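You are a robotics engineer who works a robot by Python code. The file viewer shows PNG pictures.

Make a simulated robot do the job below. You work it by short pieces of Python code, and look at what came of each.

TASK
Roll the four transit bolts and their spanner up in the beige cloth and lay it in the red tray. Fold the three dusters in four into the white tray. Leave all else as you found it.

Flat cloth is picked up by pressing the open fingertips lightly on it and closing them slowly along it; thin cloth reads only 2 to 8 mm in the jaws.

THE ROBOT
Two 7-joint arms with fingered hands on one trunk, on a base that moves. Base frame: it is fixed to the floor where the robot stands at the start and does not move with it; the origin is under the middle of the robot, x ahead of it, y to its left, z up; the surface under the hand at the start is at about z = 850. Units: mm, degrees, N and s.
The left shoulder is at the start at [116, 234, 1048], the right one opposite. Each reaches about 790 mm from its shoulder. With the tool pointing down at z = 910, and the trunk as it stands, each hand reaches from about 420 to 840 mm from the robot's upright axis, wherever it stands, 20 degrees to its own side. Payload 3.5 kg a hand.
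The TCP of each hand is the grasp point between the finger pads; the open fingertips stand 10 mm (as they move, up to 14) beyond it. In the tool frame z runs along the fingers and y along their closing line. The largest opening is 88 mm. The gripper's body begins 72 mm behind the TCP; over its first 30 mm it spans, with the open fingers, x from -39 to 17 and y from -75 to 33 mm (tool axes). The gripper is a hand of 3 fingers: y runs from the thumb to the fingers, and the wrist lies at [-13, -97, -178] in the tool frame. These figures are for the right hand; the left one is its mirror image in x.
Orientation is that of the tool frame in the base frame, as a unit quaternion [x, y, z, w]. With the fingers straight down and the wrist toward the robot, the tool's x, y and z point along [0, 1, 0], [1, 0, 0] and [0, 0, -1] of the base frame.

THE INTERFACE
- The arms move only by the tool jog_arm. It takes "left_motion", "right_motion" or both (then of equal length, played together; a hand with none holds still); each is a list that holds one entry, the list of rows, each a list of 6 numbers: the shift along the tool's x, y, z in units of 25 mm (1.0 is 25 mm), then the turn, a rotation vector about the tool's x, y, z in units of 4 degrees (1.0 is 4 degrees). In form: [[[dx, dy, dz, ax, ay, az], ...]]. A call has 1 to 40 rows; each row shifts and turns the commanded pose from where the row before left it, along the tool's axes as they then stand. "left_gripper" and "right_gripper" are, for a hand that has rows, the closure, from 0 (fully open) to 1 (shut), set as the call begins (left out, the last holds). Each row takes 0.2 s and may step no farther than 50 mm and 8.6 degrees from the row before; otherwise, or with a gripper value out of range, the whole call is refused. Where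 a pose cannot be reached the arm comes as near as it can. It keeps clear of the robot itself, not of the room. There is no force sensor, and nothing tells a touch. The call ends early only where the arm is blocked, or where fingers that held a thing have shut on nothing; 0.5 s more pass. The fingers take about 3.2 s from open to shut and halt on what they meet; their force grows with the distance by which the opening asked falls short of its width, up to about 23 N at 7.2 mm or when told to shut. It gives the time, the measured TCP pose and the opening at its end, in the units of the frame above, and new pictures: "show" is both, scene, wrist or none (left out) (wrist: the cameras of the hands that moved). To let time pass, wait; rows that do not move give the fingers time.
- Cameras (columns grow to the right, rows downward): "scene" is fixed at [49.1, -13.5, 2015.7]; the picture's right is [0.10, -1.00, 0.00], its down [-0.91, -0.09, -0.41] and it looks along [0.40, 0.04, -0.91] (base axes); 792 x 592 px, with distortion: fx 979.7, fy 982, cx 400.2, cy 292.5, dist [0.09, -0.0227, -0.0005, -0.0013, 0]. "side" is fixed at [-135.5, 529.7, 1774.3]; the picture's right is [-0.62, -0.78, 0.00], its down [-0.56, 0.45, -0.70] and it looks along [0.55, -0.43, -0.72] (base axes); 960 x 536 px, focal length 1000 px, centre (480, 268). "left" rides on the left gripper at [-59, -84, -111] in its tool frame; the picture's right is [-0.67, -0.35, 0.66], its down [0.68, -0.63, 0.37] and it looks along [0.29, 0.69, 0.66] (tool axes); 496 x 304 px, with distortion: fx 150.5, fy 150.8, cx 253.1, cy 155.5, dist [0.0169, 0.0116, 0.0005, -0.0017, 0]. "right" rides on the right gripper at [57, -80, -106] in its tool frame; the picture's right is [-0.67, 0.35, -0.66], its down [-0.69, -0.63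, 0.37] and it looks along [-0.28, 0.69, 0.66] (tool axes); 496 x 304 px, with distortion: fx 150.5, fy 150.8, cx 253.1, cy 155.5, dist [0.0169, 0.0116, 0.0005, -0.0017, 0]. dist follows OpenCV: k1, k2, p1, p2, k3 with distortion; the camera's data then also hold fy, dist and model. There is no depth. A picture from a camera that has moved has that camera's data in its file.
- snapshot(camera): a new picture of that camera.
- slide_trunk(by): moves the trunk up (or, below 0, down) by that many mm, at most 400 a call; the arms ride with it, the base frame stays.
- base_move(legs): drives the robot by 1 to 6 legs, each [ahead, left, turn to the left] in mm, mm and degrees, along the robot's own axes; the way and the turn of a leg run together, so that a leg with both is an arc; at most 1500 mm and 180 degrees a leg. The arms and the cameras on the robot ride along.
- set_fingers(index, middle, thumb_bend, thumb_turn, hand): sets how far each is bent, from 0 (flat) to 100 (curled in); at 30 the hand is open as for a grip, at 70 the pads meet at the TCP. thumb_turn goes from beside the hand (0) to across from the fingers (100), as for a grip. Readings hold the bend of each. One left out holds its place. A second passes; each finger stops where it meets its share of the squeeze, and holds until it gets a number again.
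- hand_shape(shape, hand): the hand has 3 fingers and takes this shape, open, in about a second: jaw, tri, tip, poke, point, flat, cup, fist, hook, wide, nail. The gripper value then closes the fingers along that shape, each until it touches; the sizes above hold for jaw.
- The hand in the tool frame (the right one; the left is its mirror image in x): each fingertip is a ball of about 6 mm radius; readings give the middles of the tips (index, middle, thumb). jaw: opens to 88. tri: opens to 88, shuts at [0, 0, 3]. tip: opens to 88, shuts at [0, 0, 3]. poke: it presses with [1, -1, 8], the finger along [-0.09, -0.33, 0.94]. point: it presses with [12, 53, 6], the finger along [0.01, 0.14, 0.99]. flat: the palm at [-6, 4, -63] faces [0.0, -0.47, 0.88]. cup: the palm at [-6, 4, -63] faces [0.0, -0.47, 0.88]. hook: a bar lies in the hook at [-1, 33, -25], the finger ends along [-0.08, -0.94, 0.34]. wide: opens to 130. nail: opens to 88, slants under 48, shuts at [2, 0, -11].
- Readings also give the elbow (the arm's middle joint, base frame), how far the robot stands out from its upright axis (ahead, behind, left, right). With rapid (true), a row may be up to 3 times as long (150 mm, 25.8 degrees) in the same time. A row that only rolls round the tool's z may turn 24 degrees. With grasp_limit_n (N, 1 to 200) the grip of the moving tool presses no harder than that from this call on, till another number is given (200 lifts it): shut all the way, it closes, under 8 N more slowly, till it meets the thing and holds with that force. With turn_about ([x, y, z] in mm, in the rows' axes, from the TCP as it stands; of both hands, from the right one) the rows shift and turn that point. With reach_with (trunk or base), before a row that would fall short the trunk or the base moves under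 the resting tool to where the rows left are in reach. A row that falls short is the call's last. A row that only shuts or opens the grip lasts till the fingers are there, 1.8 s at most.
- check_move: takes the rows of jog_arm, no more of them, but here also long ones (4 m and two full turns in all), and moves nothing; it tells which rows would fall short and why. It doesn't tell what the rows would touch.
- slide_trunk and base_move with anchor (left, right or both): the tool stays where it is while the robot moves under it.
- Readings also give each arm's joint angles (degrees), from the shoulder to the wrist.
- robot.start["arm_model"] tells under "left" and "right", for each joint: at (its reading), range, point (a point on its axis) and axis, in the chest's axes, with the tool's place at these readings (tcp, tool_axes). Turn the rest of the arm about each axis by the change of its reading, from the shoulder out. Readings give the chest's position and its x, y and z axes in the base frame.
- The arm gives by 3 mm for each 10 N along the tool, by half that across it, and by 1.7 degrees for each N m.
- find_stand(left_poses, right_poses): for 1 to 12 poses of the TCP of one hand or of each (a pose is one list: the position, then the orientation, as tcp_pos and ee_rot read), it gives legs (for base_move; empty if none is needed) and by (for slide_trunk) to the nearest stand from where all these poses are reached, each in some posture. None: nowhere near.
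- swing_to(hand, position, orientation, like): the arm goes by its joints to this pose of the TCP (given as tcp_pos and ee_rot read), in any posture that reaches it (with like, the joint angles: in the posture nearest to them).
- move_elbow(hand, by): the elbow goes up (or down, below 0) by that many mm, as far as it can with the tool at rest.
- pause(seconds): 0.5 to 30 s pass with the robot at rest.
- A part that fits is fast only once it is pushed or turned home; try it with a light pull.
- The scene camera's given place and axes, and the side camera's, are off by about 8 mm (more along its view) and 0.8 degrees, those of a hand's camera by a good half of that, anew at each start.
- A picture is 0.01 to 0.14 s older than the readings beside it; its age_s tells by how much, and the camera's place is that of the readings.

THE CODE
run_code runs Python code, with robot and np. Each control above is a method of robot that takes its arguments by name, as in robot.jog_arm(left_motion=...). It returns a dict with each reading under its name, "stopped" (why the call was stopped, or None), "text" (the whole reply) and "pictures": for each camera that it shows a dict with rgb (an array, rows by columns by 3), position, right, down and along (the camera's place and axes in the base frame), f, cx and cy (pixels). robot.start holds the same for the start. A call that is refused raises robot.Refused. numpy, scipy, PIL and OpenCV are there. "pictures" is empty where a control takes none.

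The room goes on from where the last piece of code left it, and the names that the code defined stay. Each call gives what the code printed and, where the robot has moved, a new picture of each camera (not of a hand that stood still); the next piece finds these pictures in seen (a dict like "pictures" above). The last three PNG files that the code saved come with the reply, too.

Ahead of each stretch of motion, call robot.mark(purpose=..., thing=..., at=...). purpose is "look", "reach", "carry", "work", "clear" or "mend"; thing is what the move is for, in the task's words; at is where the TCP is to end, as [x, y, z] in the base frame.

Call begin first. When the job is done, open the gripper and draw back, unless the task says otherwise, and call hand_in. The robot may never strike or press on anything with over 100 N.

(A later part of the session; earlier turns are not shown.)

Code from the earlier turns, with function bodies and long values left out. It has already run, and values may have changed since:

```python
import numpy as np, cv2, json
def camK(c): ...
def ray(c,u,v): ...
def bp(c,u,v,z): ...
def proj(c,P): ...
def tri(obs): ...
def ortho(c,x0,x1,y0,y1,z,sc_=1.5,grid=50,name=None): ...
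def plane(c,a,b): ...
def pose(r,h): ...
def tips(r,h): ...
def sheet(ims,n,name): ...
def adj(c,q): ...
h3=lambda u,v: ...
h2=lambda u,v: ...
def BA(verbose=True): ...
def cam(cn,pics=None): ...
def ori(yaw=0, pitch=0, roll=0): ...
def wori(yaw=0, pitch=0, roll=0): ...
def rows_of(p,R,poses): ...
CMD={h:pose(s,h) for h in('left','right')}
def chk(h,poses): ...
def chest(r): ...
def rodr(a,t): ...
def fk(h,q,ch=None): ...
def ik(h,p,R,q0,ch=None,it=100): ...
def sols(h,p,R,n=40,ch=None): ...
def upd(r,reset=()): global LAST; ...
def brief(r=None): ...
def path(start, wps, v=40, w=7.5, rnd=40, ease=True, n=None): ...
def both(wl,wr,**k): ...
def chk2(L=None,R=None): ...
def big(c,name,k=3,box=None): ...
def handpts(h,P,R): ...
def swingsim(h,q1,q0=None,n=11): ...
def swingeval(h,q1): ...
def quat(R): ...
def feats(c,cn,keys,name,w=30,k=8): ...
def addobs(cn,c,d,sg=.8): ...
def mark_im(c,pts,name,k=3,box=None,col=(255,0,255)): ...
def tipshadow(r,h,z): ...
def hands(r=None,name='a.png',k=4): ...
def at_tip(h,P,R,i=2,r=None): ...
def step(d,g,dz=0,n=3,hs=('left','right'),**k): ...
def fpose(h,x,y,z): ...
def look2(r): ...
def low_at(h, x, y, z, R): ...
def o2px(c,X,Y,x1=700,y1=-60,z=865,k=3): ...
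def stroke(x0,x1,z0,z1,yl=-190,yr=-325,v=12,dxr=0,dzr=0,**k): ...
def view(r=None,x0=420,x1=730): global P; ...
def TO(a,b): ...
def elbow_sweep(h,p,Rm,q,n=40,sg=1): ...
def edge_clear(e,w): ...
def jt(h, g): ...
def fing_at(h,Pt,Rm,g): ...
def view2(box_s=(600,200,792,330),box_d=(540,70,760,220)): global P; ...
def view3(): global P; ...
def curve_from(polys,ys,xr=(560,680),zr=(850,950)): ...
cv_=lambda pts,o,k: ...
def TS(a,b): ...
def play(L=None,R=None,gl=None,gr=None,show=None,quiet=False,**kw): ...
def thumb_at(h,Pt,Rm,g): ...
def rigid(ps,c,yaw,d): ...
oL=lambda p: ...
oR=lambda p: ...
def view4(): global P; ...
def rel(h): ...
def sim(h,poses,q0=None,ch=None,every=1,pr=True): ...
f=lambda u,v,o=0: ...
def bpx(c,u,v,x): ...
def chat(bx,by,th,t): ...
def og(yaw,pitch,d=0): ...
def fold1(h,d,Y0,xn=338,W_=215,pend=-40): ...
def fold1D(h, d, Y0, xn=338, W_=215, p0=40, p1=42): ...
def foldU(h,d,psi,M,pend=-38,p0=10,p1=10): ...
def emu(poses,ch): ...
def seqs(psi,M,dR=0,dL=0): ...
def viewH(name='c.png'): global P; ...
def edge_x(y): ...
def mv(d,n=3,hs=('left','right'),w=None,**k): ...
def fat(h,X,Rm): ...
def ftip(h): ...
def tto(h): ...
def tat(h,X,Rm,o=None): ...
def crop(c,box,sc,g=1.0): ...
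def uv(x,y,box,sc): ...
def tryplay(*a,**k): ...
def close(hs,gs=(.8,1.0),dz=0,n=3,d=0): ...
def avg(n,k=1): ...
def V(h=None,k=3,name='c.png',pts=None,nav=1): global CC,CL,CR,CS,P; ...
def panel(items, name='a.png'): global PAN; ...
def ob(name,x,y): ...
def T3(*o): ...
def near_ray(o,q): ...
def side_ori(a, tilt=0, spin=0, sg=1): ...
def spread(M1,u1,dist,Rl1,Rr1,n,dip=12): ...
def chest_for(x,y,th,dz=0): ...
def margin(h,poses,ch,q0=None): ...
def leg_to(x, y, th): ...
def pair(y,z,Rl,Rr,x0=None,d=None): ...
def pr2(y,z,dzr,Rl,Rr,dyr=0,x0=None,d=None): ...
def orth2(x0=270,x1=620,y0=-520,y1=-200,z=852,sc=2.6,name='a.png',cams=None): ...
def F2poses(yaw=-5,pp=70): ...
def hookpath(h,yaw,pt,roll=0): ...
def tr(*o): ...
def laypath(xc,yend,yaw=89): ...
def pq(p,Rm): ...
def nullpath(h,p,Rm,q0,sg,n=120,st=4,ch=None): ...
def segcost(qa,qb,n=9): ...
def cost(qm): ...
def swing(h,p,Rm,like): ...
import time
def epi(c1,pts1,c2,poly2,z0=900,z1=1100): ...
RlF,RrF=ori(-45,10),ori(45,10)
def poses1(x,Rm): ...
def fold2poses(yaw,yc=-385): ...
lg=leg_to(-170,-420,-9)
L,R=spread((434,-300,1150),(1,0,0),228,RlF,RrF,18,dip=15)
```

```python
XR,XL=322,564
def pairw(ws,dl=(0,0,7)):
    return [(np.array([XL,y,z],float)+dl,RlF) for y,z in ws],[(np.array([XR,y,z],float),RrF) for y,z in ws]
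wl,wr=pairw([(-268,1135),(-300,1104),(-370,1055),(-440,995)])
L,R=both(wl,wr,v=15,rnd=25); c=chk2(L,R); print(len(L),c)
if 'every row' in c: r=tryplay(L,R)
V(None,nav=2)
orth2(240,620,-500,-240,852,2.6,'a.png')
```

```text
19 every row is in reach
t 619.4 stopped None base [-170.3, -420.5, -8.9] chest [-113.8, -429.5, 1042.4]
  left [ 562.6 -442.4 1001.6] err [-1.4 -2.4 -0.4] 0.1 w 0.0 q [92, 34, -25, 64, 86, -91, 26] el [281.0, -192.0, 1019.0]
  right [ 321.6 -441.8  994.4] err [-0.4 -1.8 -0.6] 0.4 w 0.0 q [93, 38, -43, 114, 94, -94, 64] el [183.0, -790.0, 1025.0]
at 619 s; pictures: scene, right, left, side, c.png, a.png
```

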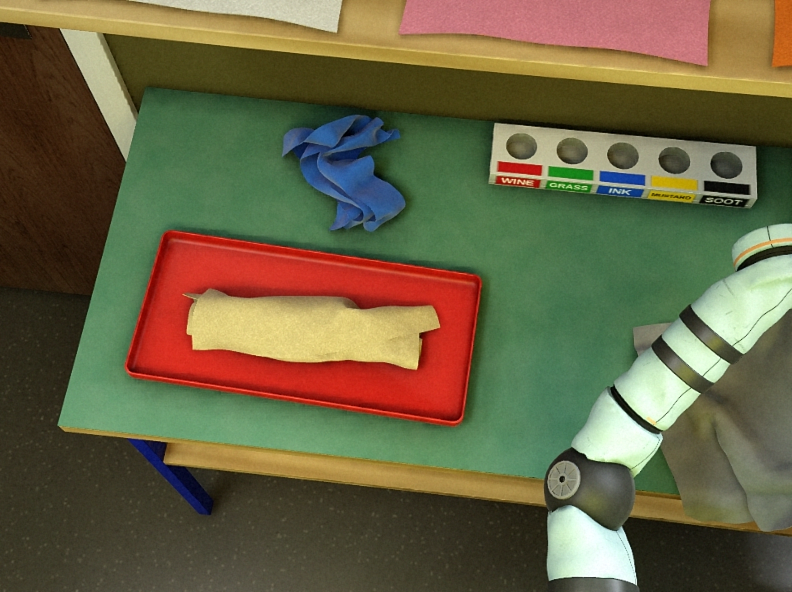

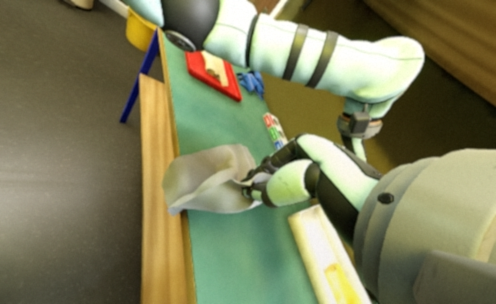

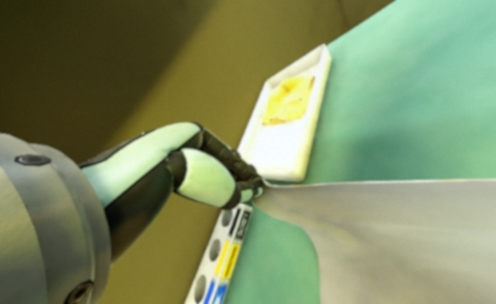

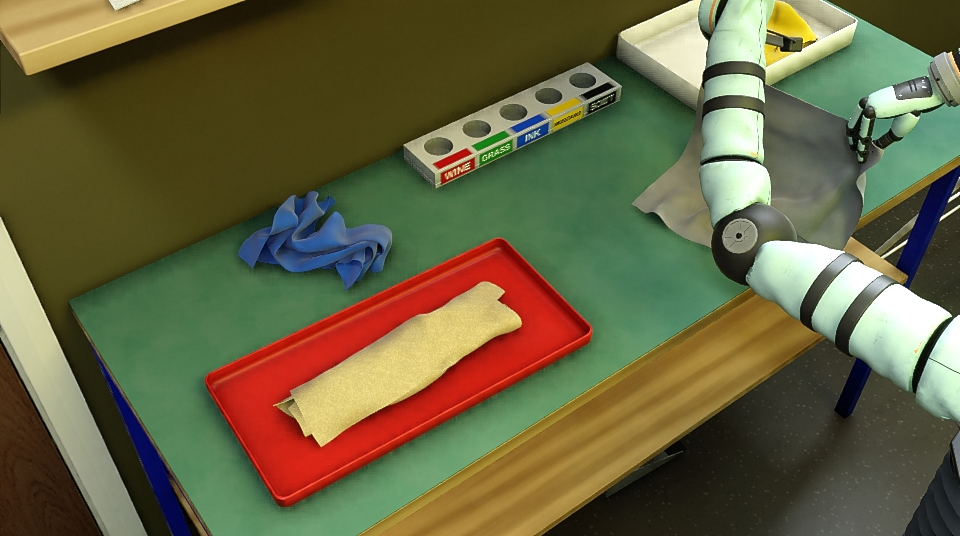

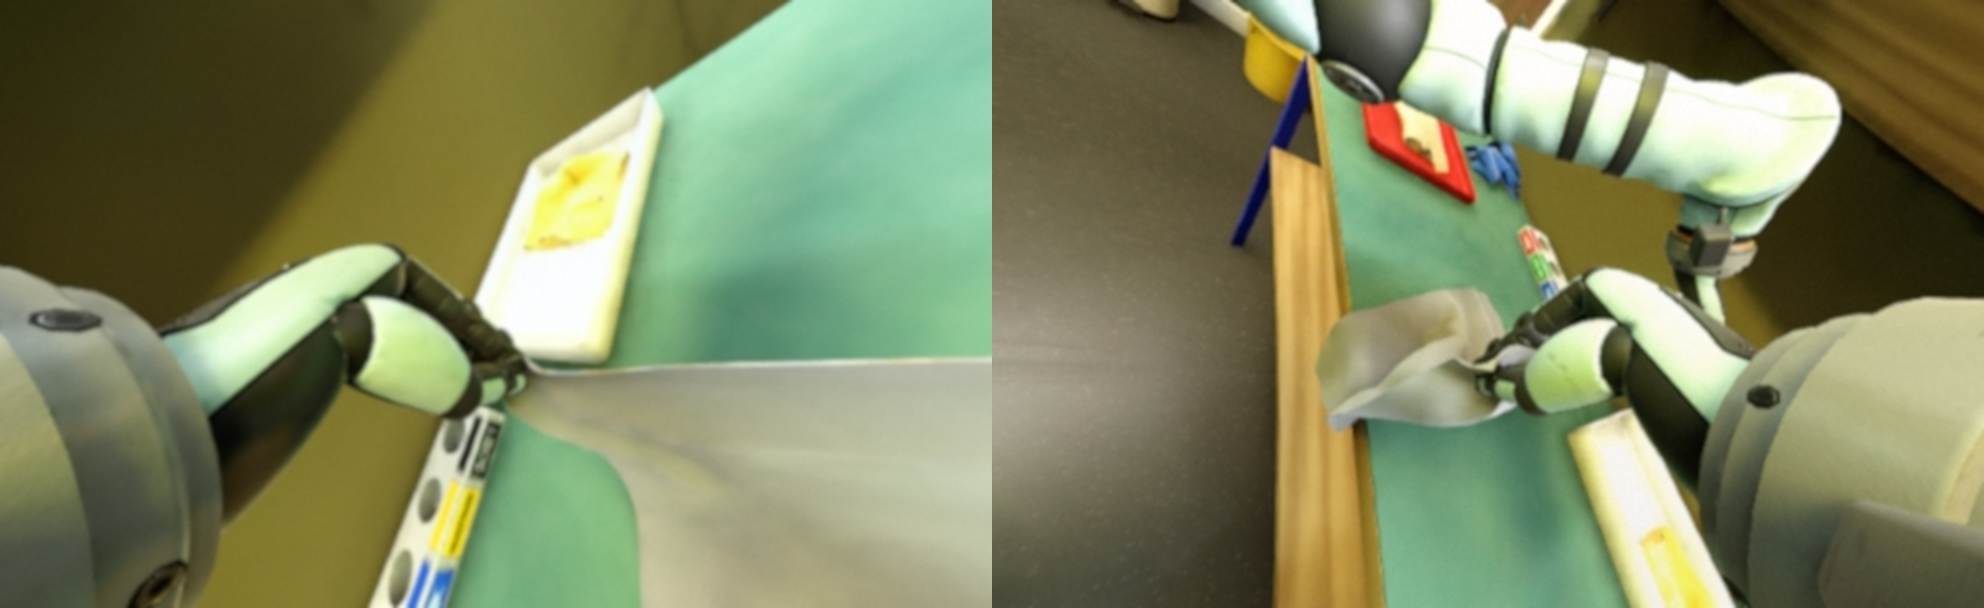

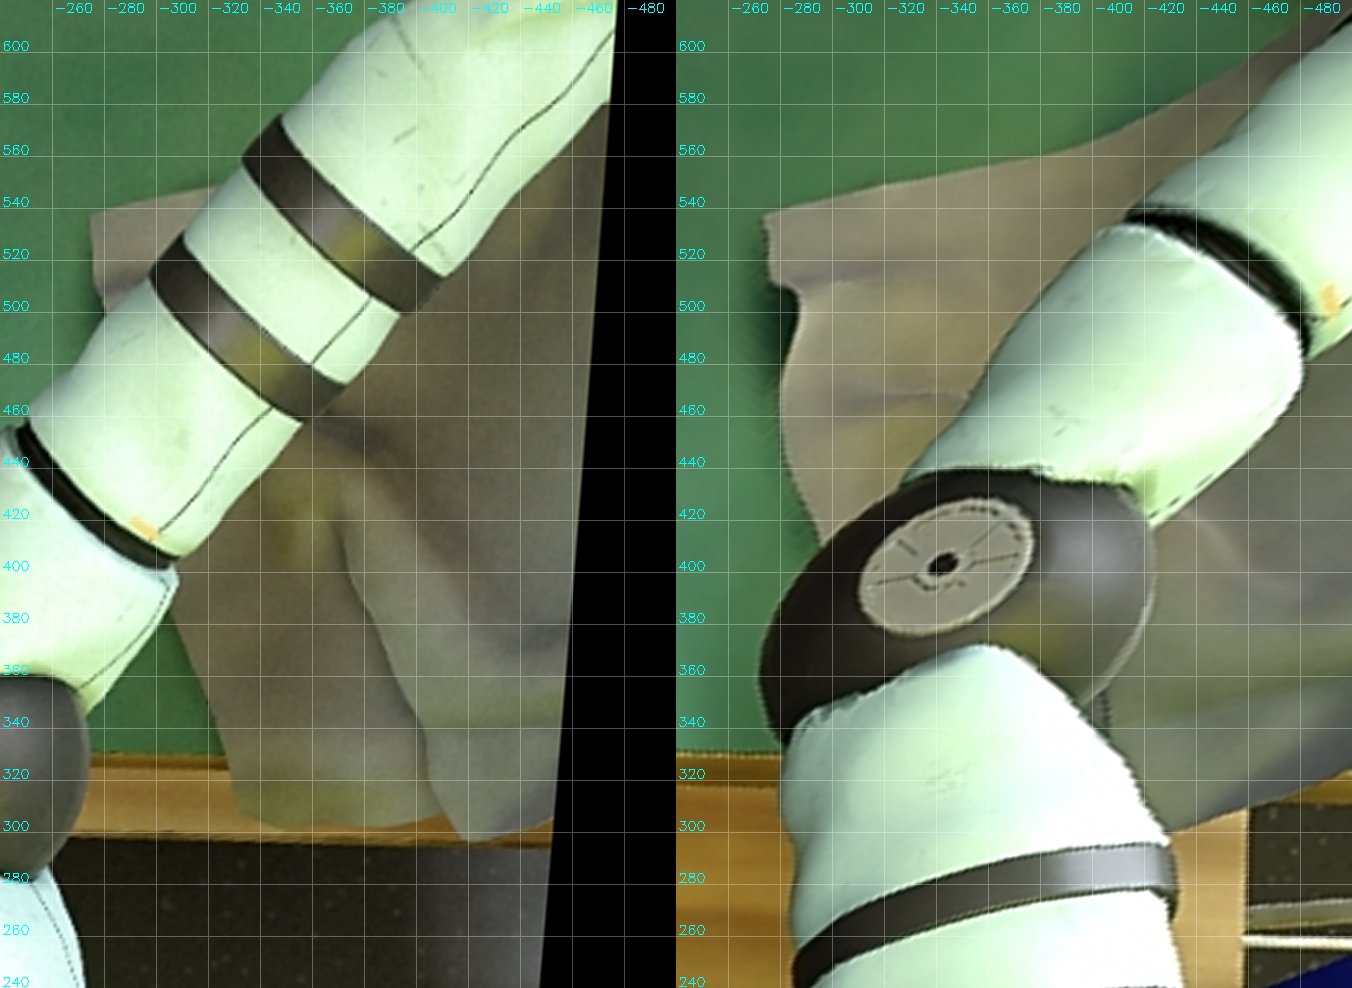

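```python
XR,XL=332,574
wl,wr=pairw([(-480,985),(-520,980)],dl=(0,-6,3))
L,R=both(wl,wr,v=15,rnd=25); c=chk2(L,R); print(len(L),c)
if 'every row' in c: r=tryplay(L,R)
V(None,nav=2)
orth2(240,620,-540,-280,852,2.6,'a.png')
```

```text
8 every row is in reach
t 621.4 stopped None base [-170.3, -420.5, -8.9] chest [-114.0, -430.2, 1042.7]
  left [ 573.5 -528.9  983.3] err [-0.5 -2.9  0.3] 0.2 w 0.0 q [99, 22, -29, 47, 77, -81, 21] el [277.0, -267.0, 1038.0]
  right [ 331.8 -522.2  979.2] err [-0.2 -2.2 -0.8] 0.4 w 0.0 q [83, 48, -36, 117, 98, -91, 52] el [145.0, -850.0, 1001.0]
at 622 s; pictures: scene, right, left, side, c.png, a.png
```

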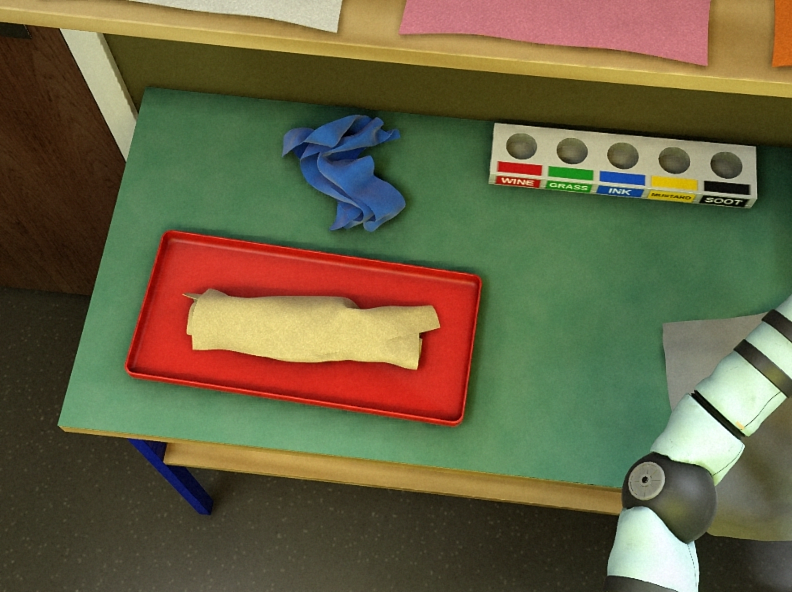

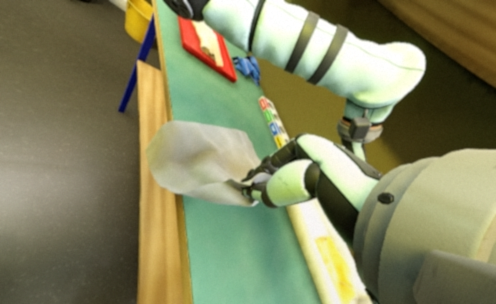

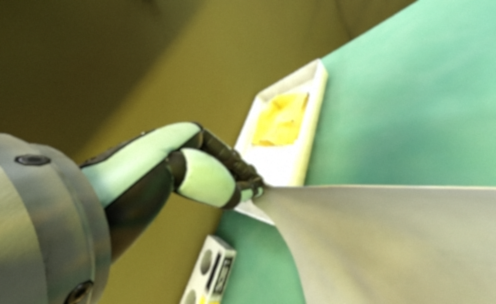

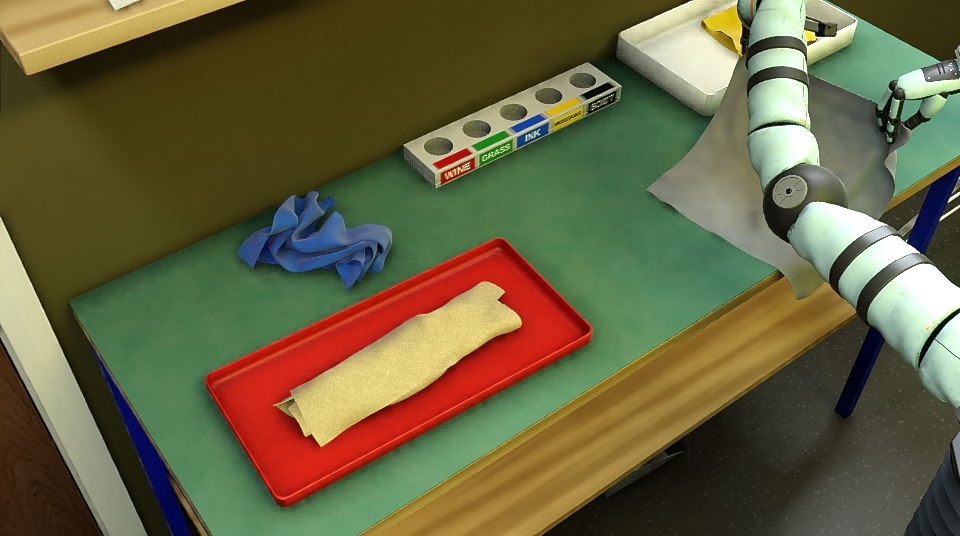

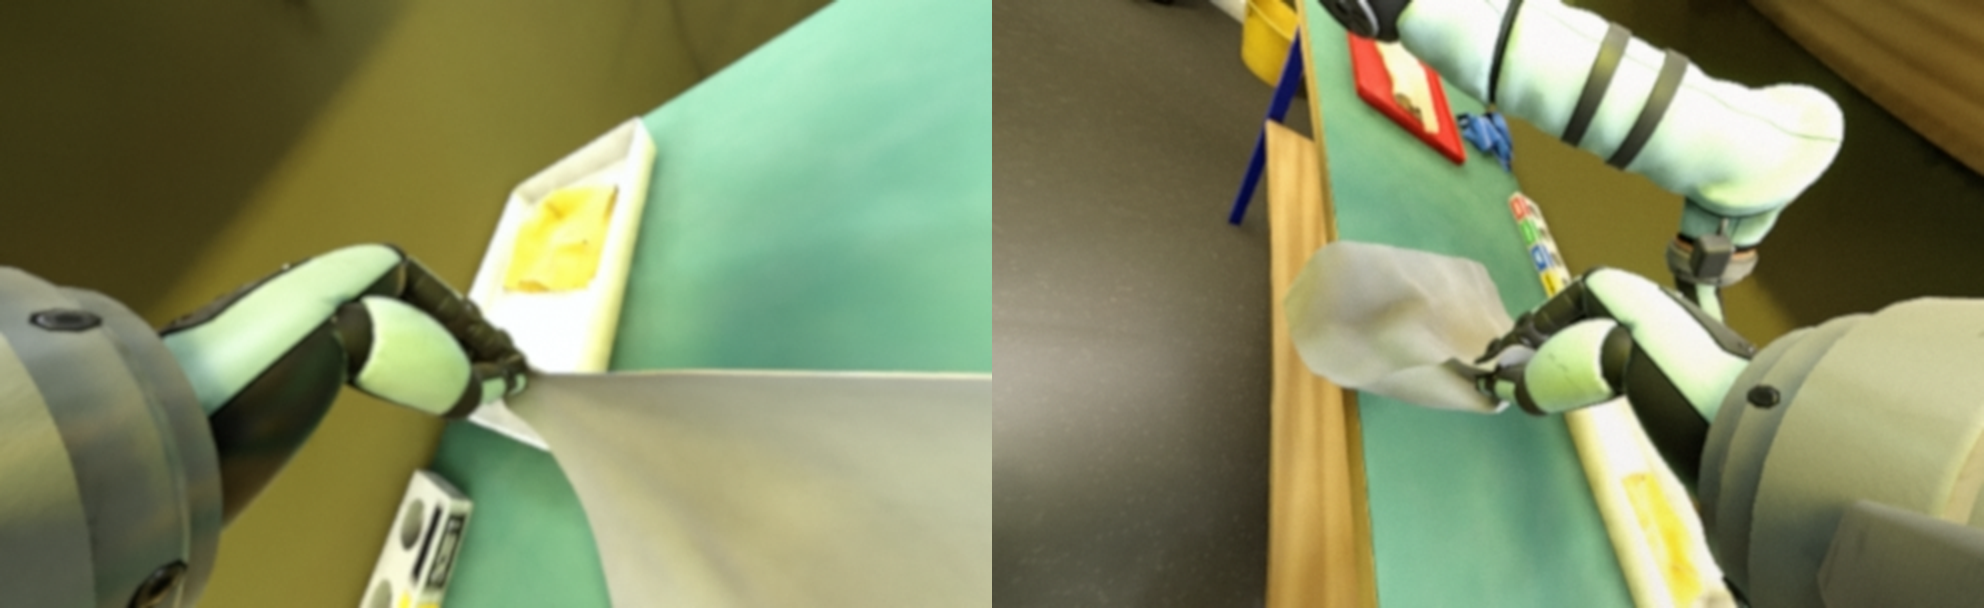

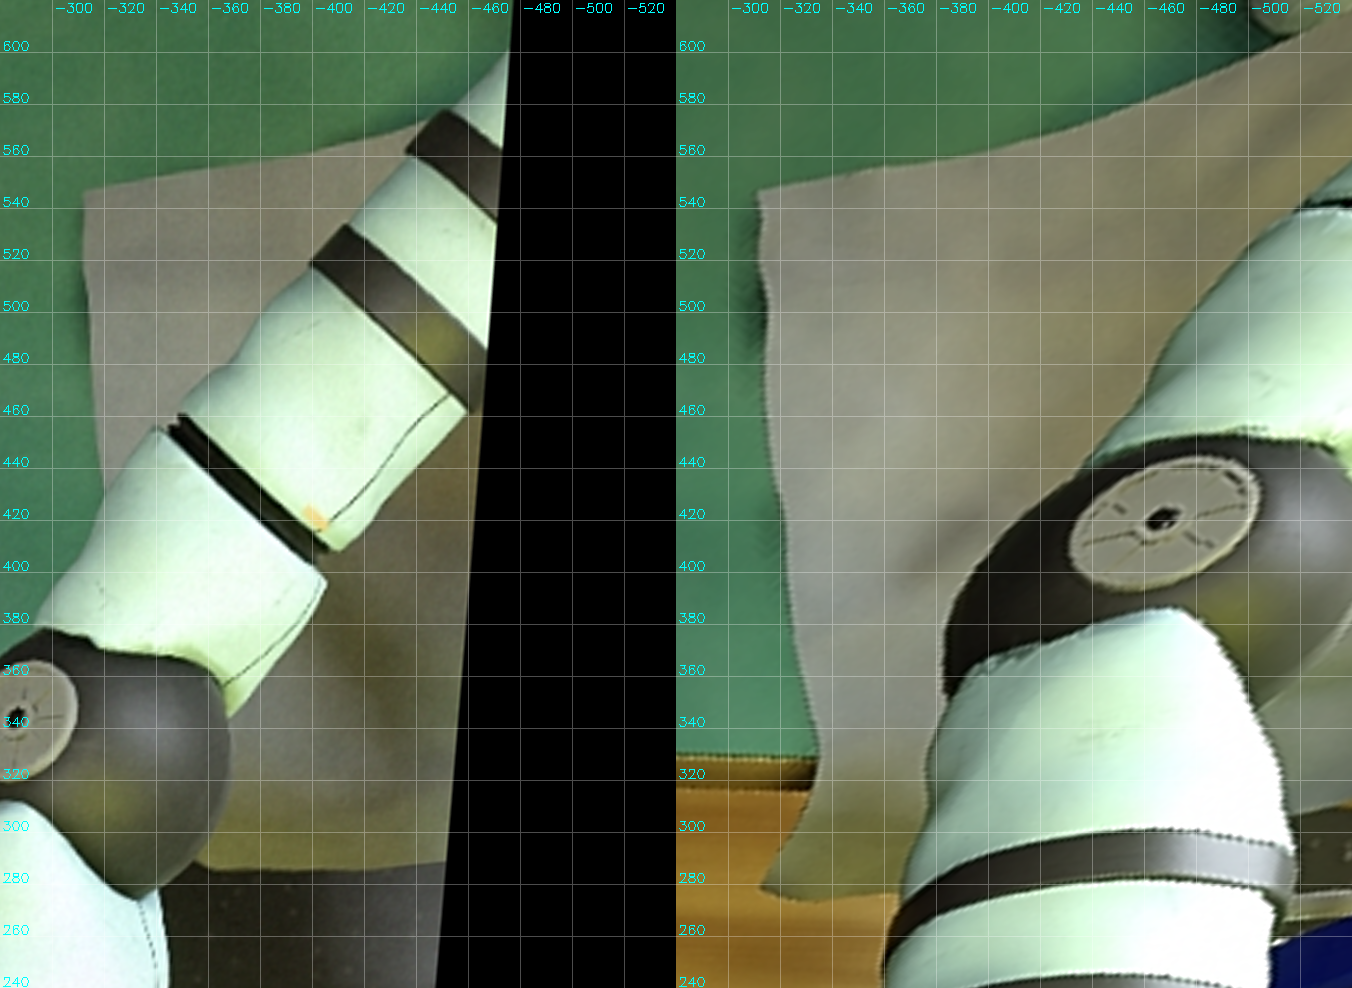

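```python
wl=[(np.array(p,float),RlF) for p in [(560,-468,985),(546,-402,955),(537,-352,902),(532,-327,866)]]
wr=[(np.array(p,float),RrF) for p in [(318,-485,975),(304,-426,944),(295,-381,895),(291,-360,862)]]
L,R=both(wl,wr,v=17,rnd=30); c=chk2(L,R); print(len(L),c)
print([round(np.linalg.norm(a[0]-b[0])) for a,b in zip(L,R)])
if 'every row' in c: r=tryplay(L,R)
V(None,nav=2)
orth2(240,620,-540,-280,852,2.6,'a.png')
```

```text
16 every row is in reach
[243, 244, 245, 245, 245, 245, 245, 244, 244, 244, 244, 244, 244, 244, 243, 243]
t 625.2 stopped None base [-170.3, -420.5, -8.9] chest [-115.0, -428.8, 1043.3]
  left [ 530.6 -328.6  868.4] err [-1.4 -1.6  2.4] 0.2 w 0.0 q [63, 46, -18, 85, 86, -82, 18] el [226.0, -83.0, 918.0]
  right [ 291.3 -361.4  861.7] err [ 0.3 -1.4 -0.3] 0.4 w 0.0 q [81, 23, -57, 114, 67, -90, 70] el [179.0, -731.0, 933.0]
at 625 s; pictures: scene, right, left, side, c.png, a.png
```

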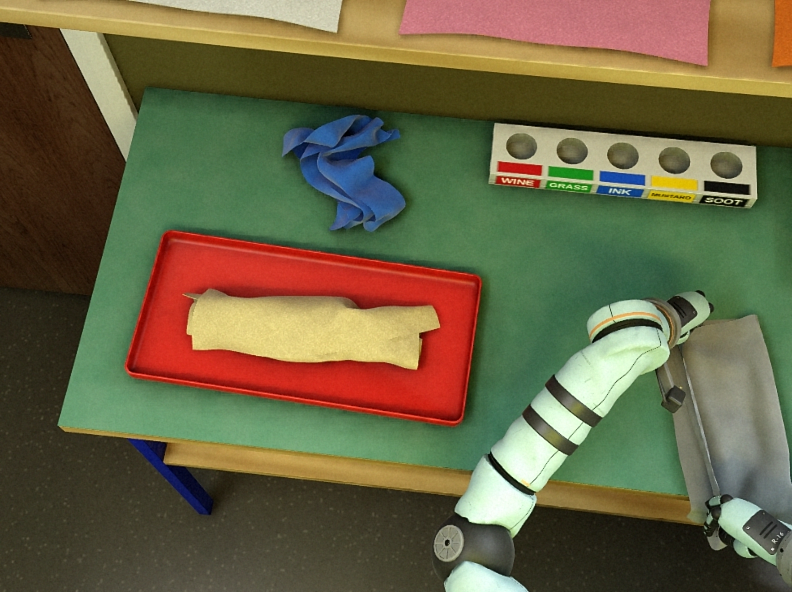

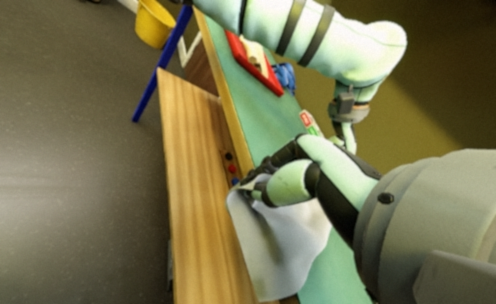

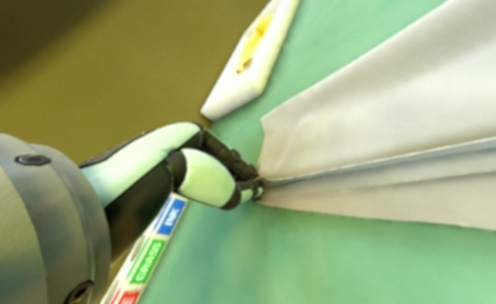

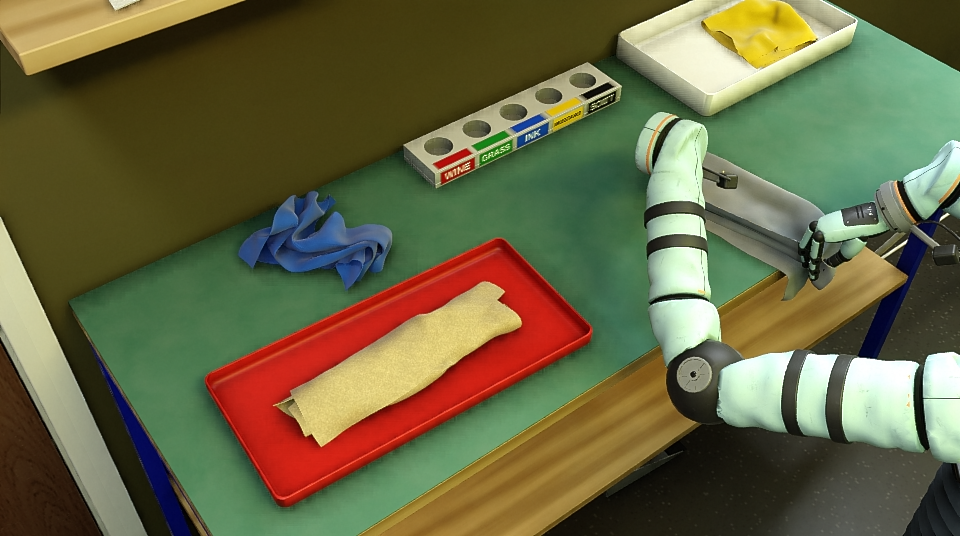

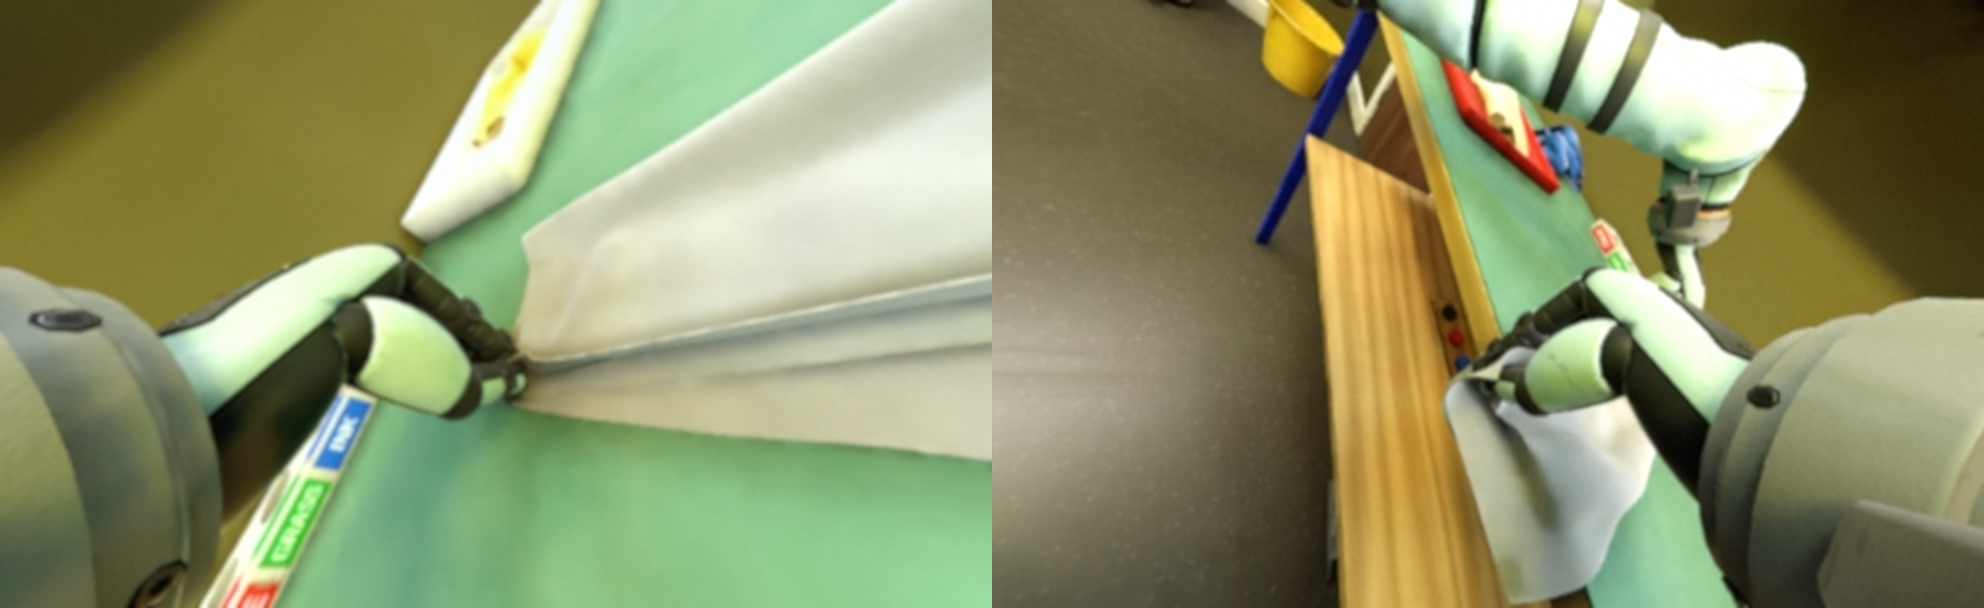

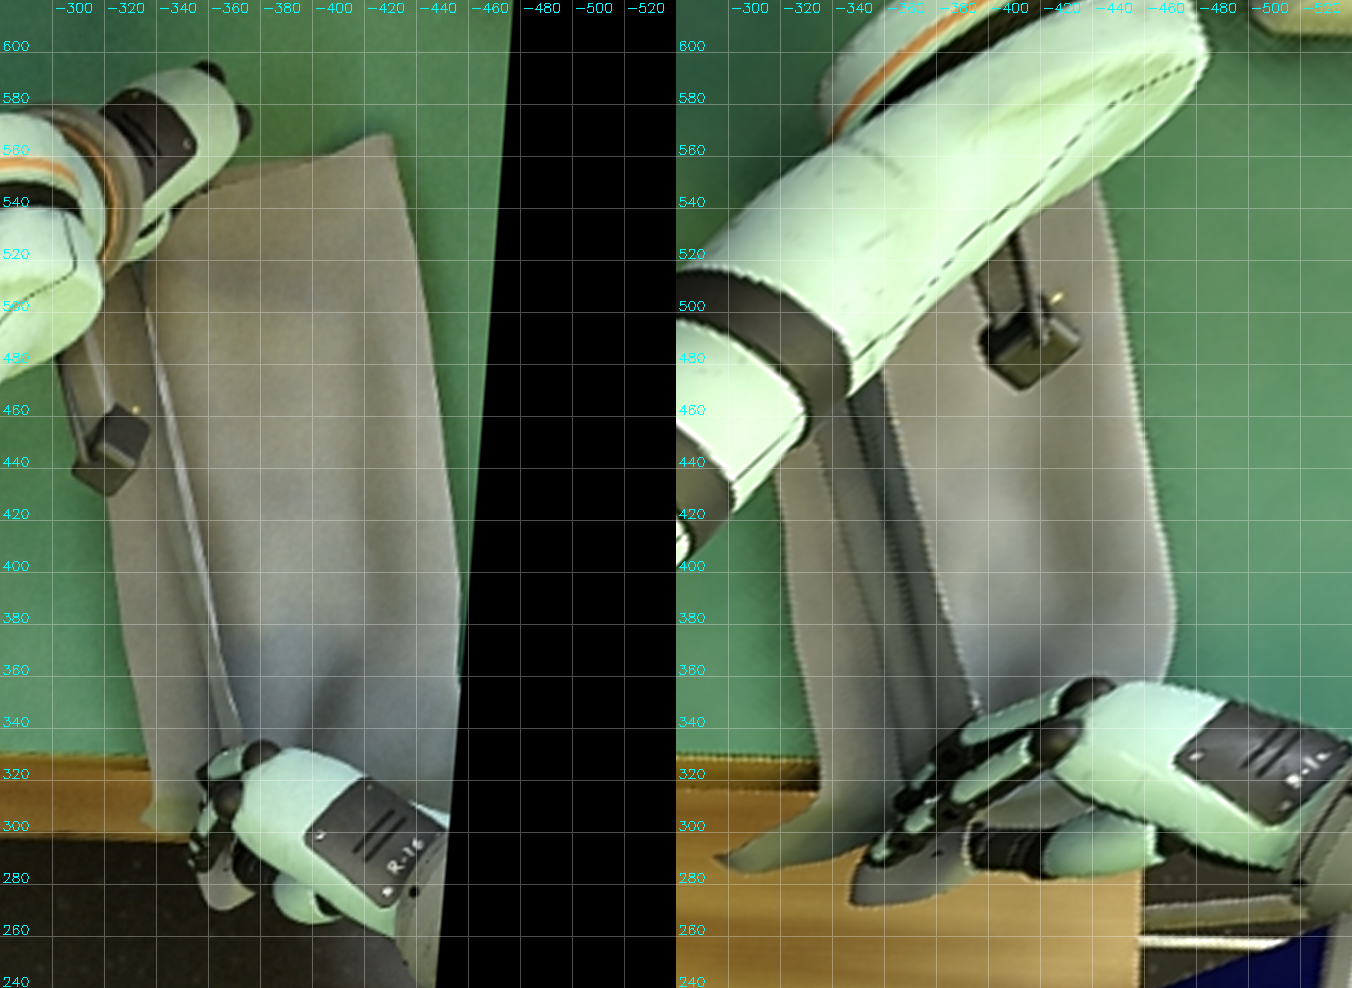

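```python
robot.mark(purpose='clear',thing='grey duster',at=[290,-340,930])
r=mv([0,2,1],5,gl=.66,gr=.66,quiet=True)
wl=[(CMD['left'][0]+[0,18,14],RlF),(CMD['left'][0]+[0,45,70],RlF)]
wr=[(CMD['right'][0]+[0,18,14],RrF),(CMD['right'][0]+[-10,25,70],RrF)]
L,R=both(wl,wr,v=15,rnd=15); r=tryplay(L,R)
V(None,nav=2)
orth2(240,620,-540,-280,852,2.6,'a.png')
```

```text
left [[542.7, -343.2, 867.7], [553.3, -333.2, 867.1], [516.9, -309.6, 860.6]] [56.0, 56.0, 57.0, 100.0]
right [[302.2, -340.4, 862.5], [311.7, -350.7, 862.9], [276.5, -373.0, 855.4]] [56.0, 57.0, 56.0, 100.0]
t 630.2 stopped None base [-170.3, -420.5, -8.9] chest [-114.4, -428.2, 1043.2]
  left [ 531.8 -280.9  937.6] err [-0.2 -0.9  0.6] 0.1 w 30.7 q [68, 54, -16, 84, 97, -90, 18] el [229.0, -58.0, 960.0]
  right [ 281.1 -333.9  932.4] err [ 0.1 -0.9 -0.6] 0.4 w 30.7 q [91, 19, -53, 112, 77, -98, 77] el [200.0, -698.0, 983.0]
at 630 s; pictures: scene, right, left, side, c.png, a.png
```

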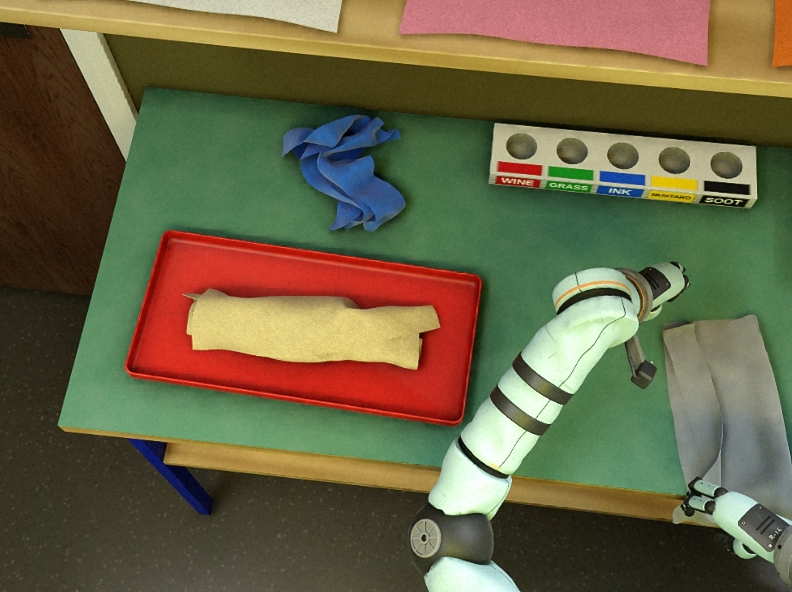

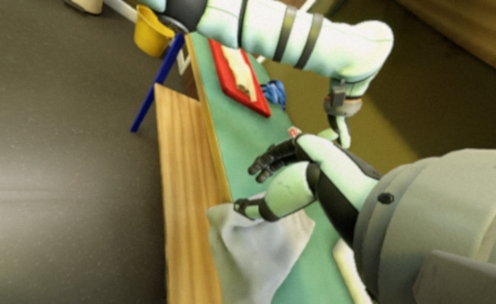

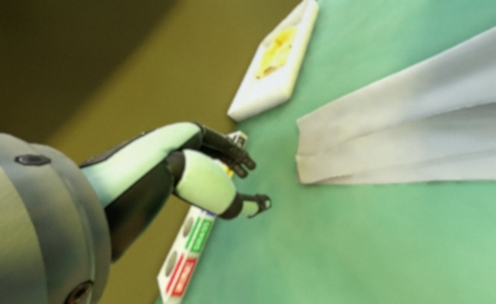

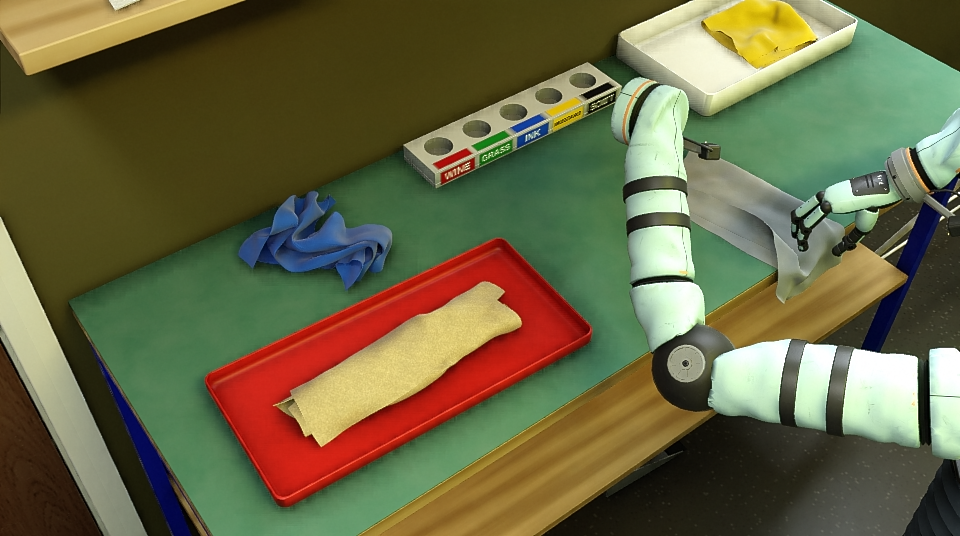

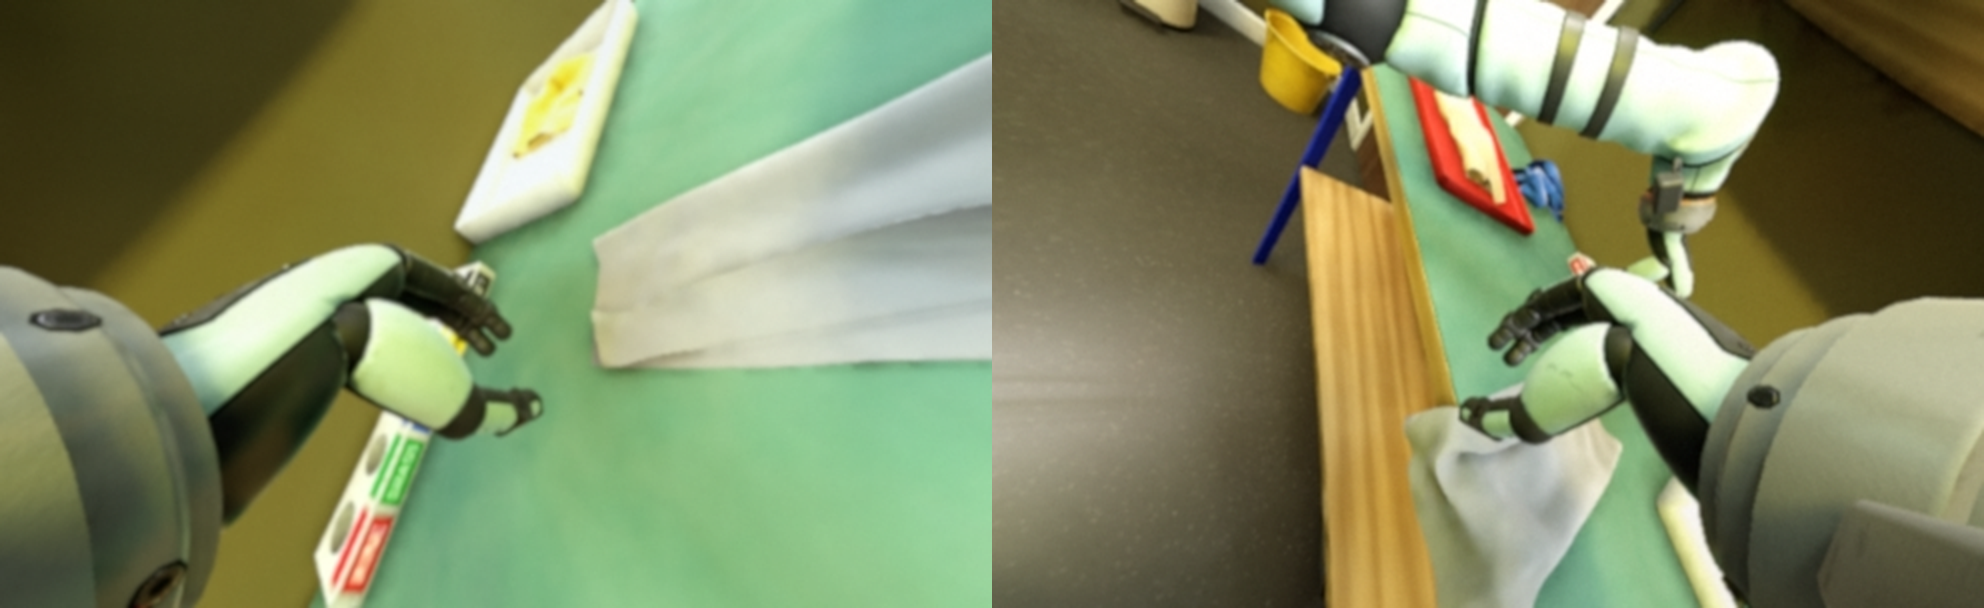

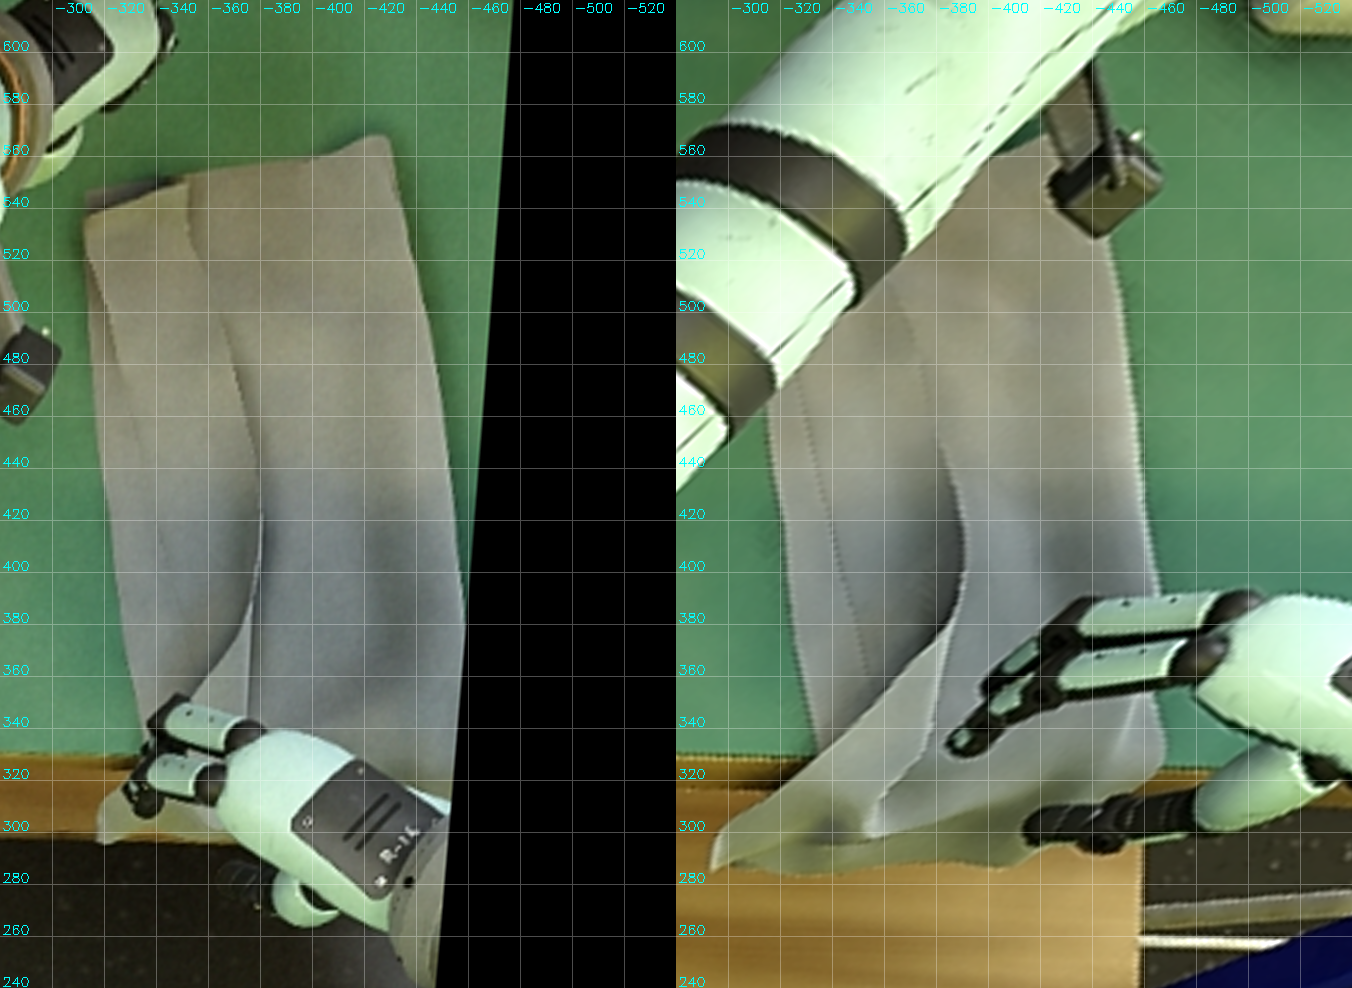

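```python
V(False,nav=8)
panel([('scene',(650,300,792,560),4),('side',(670,140,870,310),5)],'a.png')
panel([('left',(280,20,496,200),5),('right',(195,180,325,304),6)],'b.png')
```

```text
at 630 s; pictures: a.png, b.png
```

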